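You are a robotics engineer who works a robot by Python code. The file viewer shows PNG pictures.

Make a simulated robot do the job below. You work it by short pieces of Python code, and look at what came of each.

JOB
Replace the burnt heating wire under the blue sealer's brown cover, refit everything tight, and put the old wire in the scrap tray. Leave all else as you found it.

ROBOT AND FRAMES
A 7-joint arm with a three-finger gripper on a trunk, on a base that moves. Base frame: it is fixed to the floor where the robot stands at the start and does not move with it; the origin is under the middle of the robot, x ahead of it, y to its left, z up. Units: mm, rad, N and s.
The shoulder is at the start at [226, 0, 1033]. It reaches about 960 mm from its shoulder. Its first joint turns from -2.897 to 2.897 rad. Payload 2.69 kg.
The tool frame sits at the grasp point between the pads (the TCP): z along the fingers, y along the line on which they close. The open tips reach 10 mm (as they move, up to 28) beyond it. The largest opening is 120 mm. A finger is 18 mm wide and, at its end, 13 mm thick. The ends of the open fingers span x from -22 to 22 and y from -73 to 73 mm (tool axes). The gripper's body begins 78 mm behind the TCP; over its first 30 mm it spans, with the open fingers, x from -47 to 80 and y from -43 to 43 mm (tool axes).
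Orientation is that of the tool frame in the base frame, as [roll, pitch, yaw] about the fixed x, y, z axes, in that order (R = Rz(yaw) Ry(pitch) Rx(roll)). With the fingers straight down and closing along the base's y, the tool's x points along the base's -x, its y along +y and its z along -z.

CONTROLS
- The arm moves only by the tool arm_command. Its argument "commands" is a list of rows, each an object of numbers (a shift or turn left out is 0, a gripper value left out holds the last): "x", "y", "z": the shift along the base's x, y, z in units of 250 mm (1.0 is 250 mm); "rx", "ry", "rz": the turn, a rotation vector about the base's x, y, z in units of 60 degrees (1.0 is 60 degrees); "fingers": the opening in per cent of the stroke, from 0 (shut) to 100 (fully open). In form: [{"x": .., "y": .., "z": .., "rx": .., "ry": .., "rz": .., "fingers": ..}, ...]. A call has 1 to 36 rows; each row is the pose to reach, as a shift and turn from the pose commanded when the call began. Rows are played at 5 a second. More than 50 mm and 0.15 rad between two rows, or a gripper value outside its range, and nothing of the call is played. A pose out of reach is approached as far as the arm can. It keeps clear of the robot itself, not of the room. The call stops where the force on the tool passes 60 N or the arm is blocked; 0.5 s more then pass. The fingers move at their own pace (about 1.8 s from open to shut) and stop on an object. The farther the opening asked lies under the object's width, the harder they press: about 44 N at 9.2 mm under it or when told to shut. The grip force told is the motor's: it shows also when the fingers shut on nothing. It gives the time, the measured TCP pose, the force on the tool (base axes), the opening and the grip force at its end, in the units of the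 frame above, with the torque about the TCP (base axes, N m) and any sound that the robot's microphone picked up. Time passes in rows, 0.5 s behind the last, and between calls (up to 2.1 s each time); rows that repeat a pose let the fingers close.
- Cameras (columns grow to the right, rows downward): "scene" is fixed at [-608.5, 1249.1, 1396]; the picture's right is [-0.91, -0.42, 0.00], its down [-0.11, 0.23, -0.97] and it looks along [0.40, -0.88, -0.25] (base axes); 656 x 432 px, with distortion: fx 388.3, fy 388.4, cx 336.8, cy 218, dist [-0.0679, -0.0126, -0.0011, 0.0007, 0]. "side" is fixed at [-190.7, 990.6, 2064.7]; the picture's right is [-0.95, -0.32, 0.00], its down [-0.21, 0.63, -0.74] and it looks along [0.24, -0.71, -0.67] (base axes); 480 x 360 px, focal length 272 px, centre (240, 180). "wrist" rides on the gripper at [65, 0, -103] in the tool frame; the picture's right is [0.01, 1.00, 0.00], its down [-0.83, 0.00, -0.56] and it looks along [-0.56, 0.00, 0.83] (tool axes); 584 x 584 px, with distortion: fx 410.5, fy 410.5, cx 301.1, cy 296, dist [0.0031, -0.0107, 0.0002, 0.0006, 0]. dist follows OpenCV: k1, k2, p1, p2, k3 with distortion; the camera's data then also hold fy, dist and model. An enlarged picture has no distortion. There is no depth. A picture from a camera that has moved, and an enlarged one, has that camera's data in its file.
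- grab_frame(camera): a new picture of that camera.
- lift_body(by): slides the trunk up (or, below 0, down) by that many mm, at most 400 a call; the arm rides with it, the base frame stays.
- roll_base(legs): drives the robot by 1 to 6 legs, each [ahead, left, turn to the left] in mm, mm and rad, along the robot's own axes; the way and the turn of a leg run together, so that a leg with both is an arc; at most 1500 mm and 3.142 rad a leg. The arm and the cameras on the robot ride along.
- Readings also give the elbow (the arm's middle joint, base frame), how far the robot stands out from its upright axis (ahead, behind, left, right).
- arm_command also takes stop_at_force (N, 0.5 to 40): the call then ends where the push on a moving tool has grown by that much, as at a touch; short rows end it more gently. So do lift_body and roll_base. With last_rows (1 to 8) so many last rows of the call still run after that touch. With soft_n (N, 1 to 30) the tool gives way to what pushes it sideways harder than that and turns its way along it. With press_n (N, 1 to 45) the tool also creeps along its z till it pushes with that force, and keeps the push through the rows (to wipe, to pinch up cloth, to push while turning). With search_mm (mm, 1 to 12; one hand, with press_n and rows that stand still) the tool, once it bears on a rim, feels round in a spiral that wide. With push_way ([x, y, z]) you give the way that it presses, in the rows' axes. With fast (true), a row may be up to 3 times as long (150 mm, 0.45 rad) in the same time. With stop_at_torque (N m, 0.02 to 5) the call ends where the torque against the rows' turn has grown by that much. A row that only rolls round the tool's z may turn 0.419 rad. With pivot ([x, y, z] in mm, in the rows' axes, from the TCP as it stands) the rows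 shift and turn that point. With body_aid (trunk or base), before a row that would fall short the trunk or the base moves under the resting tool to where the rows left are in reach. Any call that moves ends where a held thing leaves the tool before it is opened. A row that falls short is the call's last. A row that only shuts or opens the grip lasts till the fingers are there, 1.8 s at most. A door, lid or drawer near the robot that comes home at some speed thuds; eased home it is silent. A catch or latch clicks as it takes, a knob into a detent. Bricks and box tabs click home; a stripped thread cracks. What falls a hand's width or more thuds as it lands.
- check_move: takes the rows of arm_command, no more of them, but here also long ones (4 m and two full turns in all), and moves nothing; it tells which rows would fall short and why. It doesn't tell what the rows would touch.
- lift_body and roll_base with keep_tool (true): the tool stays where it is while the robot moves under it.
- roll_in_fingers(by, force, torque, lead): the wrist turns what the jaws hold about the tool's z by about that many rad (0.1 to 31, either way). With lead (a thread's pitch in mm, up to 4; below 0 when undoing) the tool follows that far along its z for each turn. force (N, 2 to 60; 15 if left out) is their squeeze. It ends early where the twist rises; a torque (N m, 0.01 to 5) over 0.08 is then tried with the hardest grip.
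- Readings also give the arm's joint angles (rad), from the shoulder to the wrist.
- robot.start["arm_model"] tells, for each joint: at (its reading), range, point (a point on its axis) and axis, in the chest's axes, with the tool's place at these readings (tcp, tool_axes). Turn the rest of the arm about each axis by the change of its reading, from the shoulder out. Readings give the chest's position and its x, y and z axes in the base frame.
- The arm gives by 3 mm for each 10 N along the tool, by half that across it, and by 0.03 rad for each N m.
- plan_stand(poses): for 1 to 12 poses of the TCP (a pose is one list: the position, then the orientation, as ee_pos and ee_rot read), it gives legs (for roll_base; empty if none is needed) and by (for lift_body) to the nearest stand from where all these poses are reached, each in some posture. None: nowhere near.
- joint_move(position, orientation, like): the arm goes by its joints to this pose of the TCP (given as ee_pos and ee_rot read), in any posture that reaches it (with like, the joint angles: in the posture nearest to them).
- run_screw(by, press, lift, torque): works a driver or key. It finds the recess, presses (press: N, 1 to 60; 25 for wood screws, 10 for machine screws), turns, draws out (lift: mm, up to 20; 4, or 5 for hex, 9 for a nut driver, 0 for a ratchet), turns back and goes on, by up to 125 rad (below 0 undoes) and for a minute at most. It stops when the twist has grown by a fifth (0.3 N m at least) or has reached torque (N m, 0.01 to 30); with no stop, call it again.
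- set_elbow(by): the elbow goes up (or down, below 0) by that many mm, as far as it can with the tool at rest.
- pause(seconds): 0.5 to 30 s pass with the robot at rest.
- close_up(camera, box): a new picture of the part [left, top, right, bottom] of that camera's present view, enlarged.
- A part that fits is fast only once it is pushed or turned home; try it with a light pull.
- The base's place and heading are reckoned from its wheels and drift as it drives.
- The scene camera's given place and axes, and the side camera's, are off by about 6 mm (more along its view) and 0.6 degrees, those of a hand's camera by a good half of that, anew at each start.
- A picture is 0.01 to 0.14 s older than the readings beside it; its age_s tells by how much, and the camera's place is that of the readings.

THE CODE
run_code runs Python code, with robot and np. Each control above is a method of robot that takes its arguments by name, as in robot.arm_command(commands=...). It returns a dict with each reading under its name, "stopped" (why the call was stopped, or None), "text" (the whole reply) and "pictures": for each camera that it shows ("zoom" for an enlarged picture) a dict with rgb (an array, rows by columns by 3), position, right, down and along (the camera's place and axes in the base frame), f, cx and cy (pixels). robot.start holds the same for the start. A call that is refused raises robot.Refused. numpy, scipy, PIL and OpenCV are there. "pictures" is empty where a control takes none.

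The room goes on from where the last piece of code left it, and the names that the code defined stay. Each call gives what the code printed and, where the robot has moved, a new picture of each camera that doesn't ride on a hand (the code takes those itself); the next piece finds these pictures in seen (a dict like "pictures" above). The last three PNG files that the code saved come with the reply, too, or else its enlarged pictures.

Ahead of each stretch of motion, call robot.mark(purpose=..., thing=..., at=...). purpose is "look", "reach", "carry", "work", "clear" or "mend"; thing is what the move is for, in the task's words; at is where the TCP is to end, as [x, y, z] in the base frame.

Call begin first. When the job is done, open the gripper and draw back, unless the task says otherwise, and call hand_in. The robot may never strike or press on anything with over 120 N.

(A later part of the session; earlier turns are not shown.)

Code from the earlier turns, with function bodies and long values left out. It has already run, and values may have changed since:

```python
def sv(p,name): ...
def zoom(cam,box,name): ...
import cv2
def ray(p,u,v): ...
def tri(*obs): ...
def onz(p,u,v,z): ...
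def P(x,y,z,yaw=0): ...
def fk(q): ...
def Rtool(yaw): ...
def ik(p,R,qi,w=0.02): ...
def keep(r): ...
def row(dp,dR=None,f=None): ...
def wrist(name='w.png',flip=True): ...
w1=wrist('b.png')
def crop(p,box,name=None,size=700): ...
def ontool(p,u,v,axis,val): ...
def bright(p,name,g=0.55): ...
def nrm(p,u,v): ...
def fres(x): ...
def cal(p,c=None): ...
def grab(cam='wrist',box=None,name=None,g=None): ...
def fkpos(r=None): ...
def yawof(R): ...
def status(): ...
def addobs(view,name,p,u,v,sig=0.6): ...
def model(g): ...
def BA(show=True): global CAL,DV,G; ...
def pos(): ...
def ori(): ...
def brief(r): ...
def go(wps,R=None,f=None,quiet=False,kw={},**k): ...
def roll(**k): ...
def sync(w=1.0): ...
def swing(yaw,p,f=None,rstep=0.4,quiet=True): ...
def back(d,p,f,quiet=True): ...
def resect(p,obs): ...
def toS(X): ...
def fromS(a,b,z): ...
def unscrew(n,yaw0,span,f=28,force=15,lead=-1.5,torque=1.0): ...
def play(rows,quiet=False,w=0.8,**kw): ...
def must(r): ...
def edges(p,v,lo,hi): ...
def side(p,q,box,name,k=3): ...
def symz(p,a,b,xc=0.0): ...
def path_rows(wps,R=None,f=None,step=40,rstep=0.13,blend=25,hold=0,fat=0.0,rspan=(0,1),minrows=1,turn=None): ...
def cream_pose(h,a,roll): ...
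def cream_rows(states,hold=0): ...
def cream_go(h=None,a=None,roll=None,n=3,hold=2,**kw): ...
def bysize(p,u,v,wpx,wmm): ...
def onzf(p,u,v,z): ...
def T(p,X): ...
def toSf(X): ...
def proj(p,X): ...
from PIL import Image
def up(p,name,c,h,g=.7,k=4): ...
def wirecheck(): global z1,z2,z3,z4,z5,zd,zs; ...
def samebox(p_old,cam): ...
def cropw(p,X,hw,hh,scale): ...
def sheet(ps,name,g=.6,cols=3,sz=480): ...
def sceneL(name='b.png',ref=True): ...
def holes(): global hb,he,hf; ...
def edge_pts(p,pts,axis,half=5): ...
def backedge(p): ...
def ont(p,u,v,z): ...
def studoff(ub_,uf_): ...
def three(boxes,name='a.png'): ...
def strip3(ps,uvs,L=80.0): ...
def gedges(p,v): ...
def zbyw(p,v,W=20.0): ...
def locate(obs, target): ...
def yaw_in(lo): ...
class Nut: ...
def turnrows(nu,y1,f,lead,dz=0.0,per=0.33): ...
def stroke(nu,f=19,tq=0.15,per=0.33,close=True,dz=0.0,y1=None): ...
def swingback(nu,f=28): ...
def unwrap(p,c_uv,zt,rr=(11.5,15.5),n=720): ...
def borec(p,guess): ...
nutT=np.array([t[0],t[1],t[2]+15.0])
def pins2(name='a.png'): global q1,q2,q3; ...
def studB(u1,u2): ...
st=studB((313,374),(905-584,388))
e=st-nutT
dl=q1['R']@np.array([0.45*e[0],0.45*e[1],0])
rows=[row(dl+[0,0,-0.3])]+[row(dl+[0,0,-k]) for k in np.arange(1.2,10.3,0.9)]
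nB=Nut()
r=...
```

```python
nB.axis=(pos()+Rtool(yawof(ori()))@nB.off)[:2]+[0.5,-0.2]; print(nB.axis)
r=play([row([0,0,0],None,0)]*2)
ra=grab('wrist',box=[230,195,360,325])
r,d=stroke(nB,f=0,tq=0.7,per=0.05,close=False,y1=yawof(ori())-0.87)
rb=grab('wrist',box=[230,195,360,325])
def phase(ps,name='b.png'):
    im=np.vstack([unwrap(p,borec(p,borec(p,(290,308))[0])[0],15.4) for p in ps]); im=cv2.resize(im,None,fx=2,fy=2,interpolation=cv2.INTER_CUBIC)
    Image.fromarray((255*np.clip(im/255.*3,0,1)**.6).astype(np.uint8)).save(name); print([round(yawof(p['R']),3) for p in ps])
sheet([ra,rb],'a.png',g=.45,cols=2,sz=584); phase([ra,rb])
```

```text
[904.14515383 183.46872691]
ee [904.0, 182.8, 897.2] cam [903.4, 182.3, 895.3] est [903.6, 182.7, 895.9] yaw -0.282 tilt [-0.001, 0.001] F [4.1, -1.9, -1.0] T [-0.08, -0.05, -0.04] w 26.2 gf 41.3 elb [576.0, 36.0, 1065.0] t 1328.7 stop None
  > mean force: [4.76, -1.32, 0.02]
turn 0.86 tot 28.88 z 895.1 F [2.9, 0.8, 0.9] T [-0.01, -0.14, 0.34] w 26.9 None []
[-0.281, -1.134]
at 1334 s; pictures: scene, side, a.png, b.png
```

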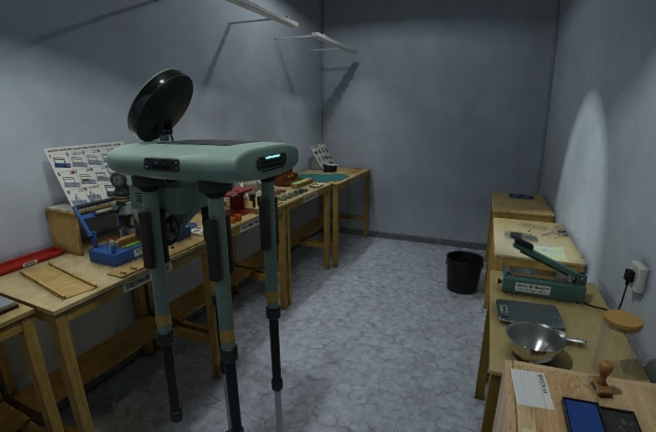

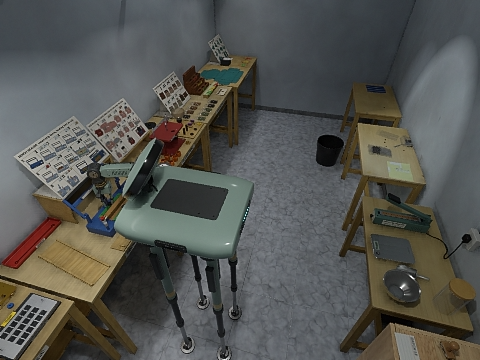

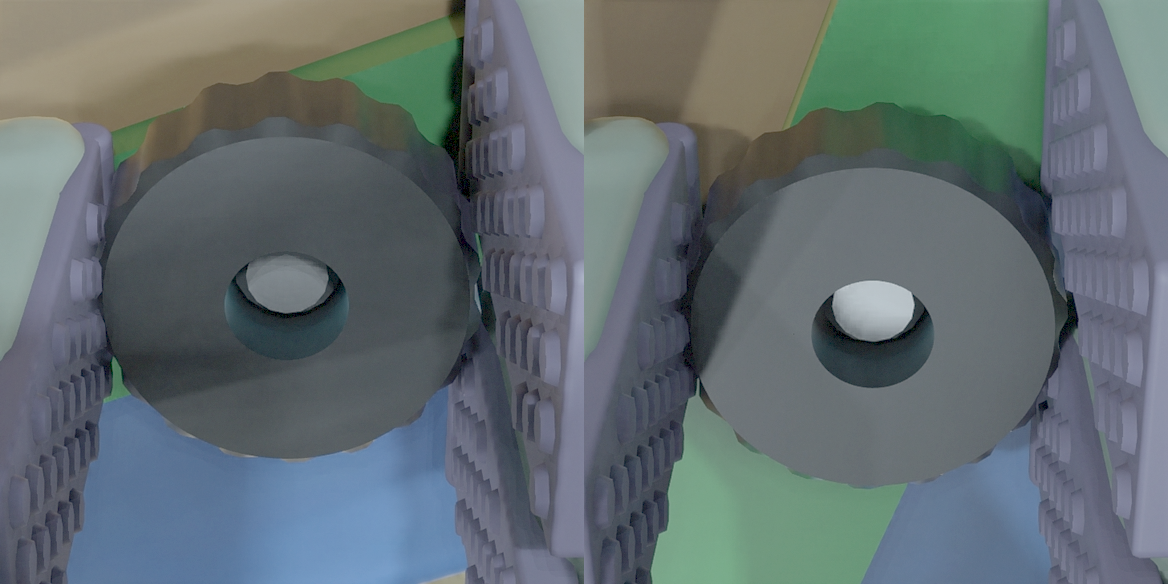

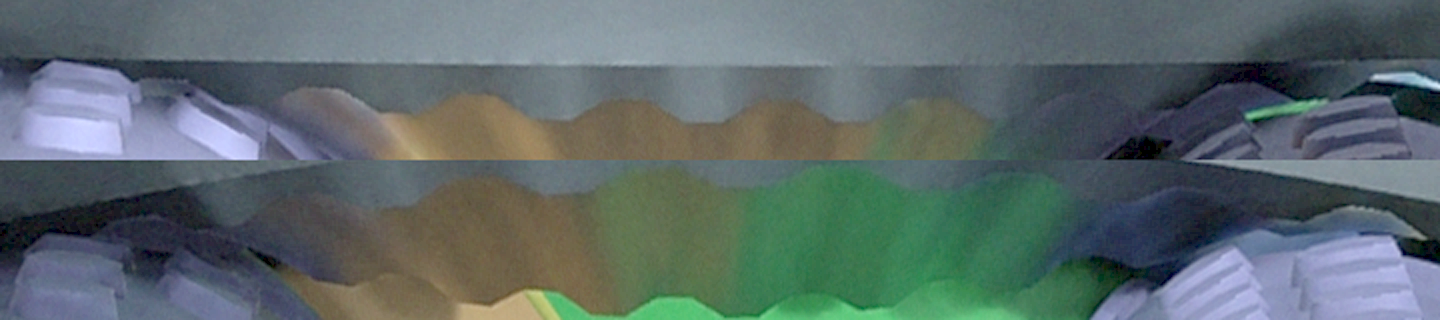

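```python
nB.off=np.array([-1.2,0.3,0]); nB.axis=(pos()+Rtool(yawof(ori()))@nB.off)[:2]+[0.2,0.1]
r,d=stroke(nB,f=0,tq=0.45,per=0.035,close=False,y1=yawof(ori())-0.175)
rc=grab('wrist',box=[230,195,360,325])
def phase(ps,gs,name='b.png'):
    cs=[borec(p,borec(p,g_)[0])[0] for p,g_ in zip(ps,gs)]
    im=np.vstack([unwrap(p,c_,15.0) for p,c_ in zip(ps,cs)]); im=cv2.resize(im,None,fx=2,fy=2,interpolation=cv2.INTER_CUBIC)
    Image.fromarray((255*np.clip(im/255.*3,0,1)**.6).astype(np.uint8)).save(name); print([round(yawof(p['R']),3) for p in ps],np.round(cs,1))
sheet([rb,rc],'a.png',g=.45,cols=2,sz=584); phase([ra,rb,rc],[(286.5,306),(289,334),(289,334)])
```

```text
turn 0.17 tot 29.05 z 894.9 F [-1.9, 3.2, -0.6] T [0.01, -0.01, 0.54] w 26.9 None []
[-0.281, -1.134, -1.307] [[285.7 308.3]
 [288.2 334.4]
 [285.9 333.4]]
at 1336 s; pictures: scene, side, a.png, b.png
```

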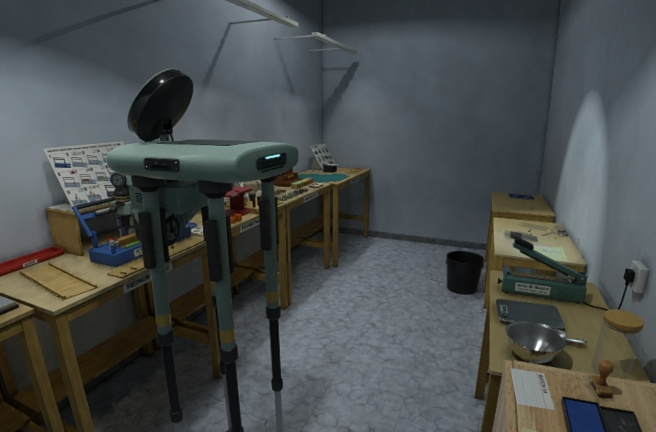

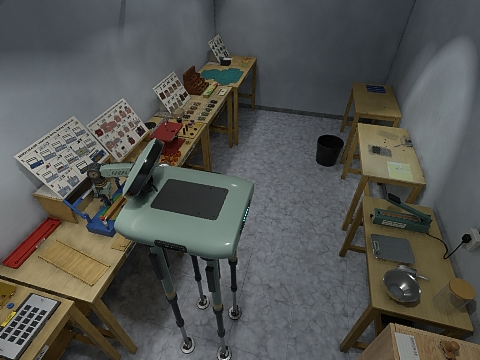

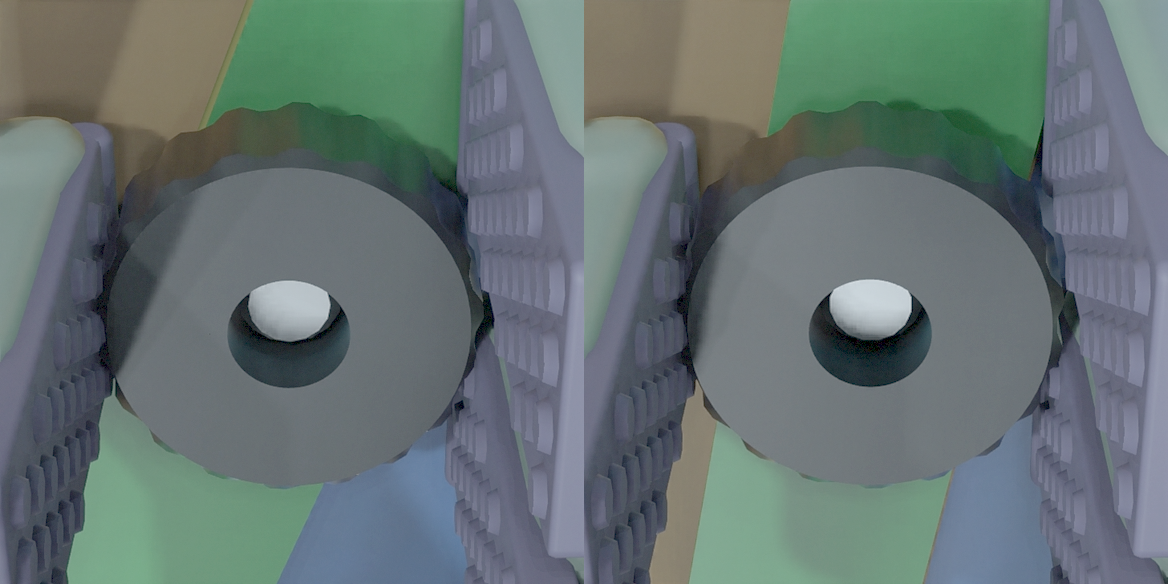

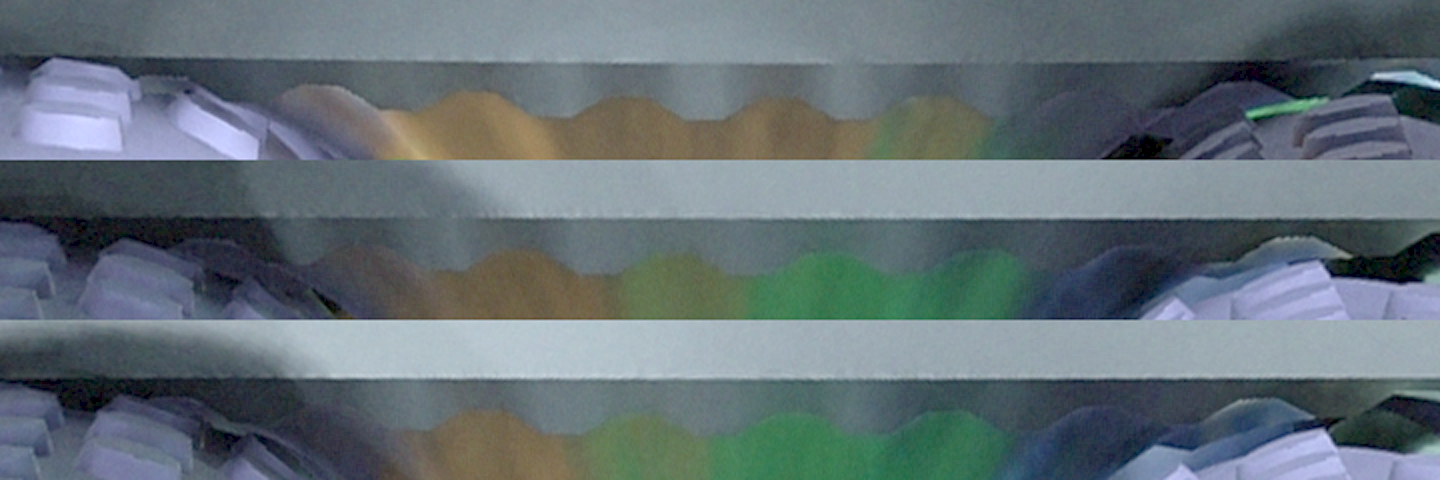

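```python
tg=np.array([790,176,1040])
robot.mark(purpose='clear',thing='blue sealer',at=tg.tolist())
must(play([row([0,0,0],None,29)]*2,quiet=True))
p0=pos()
rows=path_rows([p0+[0,0,55],tg],Rtool(0.066),f=70,step=24,blend=35,fat=0.35,rspan=(0.25,1))
print(len(rows),robot.check_move(commands=rows)['text'])
r=play(rows)
pF=grab('wrist',name='a.png',g=.65)
zd=grab('side',box=[0,150,150,300],name='b.png',g=.8)
zs=sceneL('c.png')
```

```text
18 every row is in reach
ee [790.1, 176.4, 1040.1] cam [789.7, 176.8, 1039.8] est [789.5, 176.5, 1039.8] yaw 0.064 tilt [-0.0, -0.002] F [-0.2, -0.3, -0.6] T [-0.01, -0.03, 0.02] w 84.0 gf 0.2 elb [481.0, 40.0, 1147.0] t 1340.4 stop None
at 1340 s; pictures: scene, side, a.png, b.png, c.png
```

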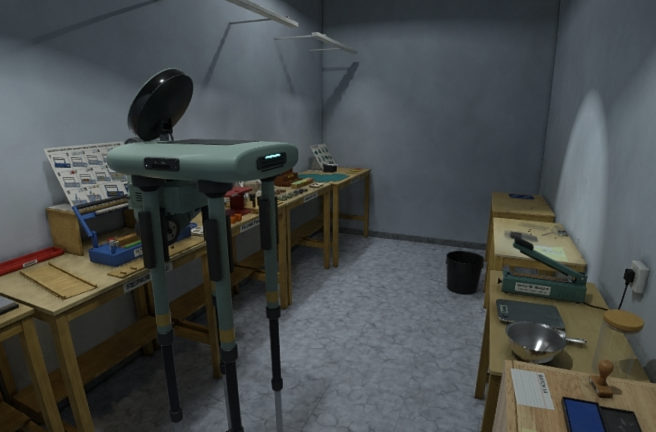

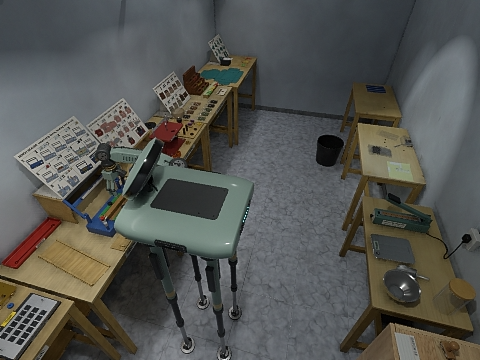

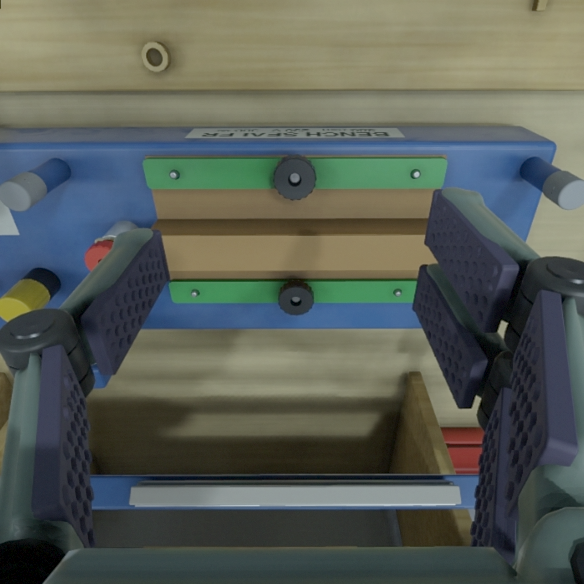

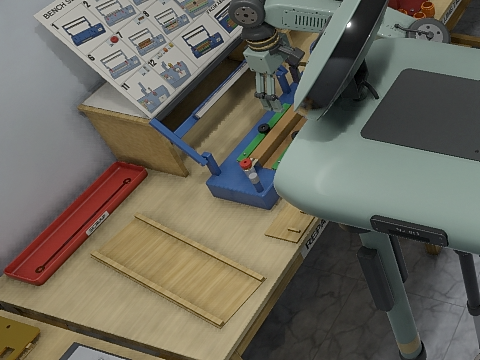

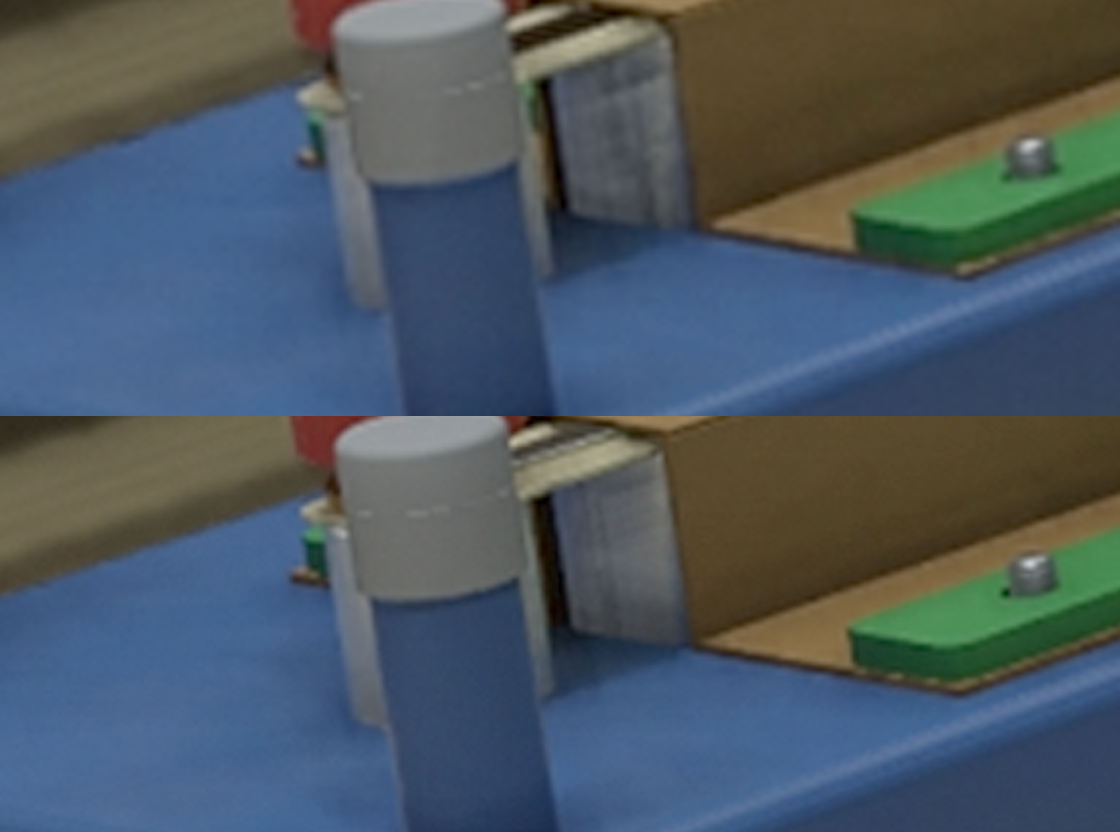

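```python
s0=robot.start['pictures']
a=np.hstack([s0['side']['rgb'],grab('side')['rgb']]); a=cv2.resize(a,None,fx=1.7,fy=1.7,interpolation=cv2.INTER_CUBIC)
Image.fromarray(a).save('a.png')
zA=grab('wrist',box=[130,130,460,330]); 
Image.fromarray((255*(np.hstack([w1['rgb'],pF['rgb'],zA['rgb'][:584,:584] if zA['rgb'].shape[0]==584 else np.pad(zA['rgb'],((0,584-zA['rgb'].shape[0]),(0,0),(0,0)))])/255.)**.65).astype(np.uint8)).save('b.png')
zT=grab('side',box=[0,210,80,280],name='c.png',g=.8)
```

```text
at 1340 s; pictures: a.png, b.png, c.png
```

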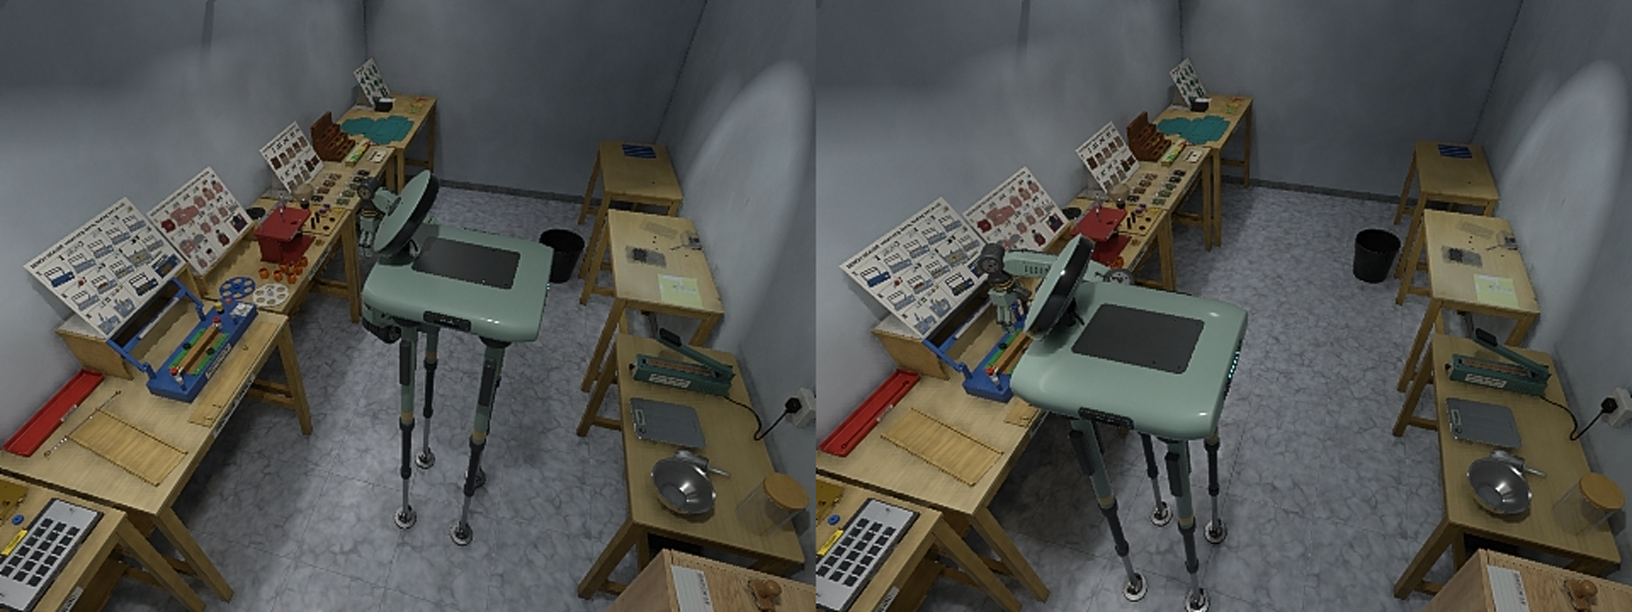

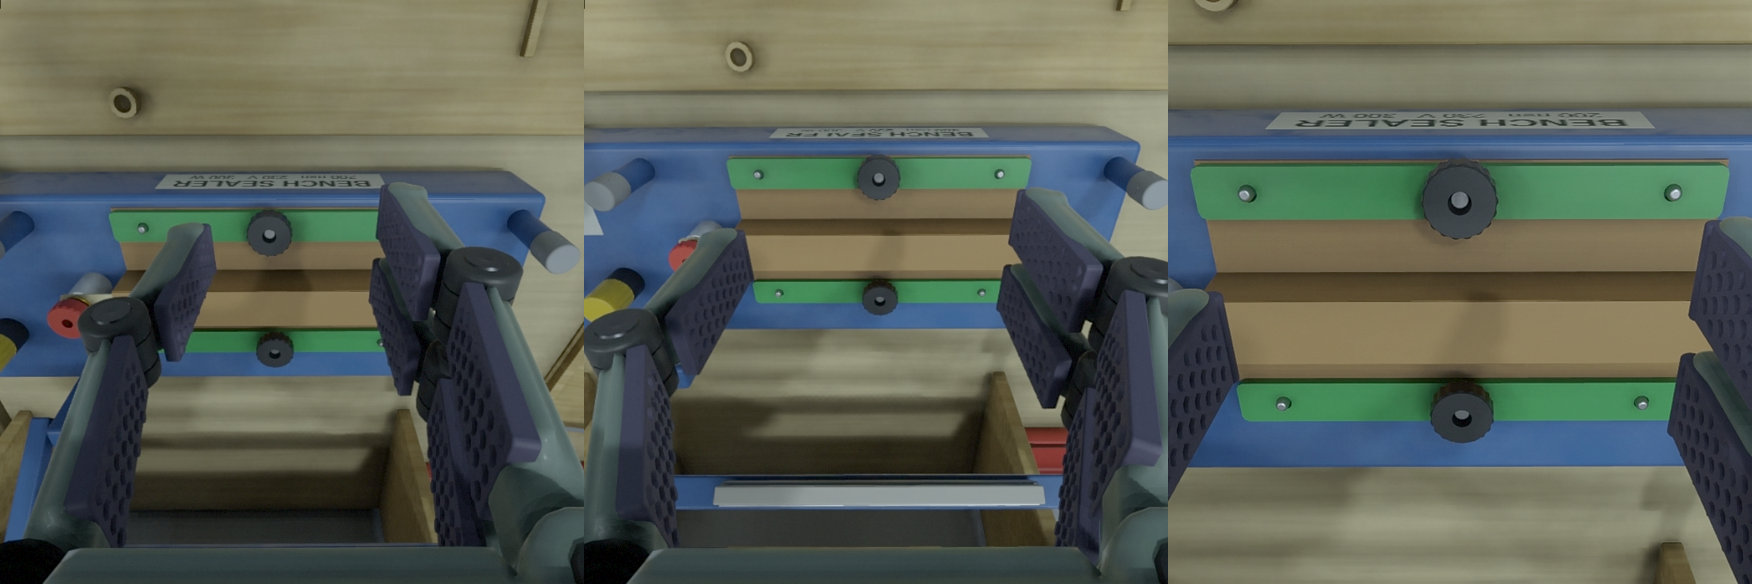

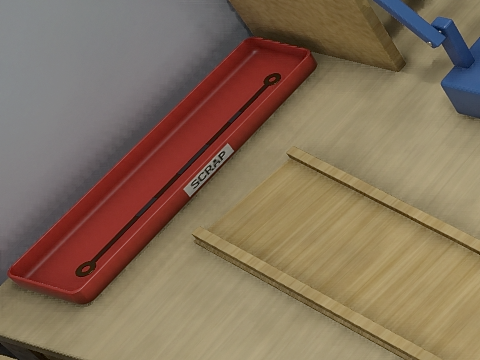

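Request:
hand_in()

```text
Handed in.
```

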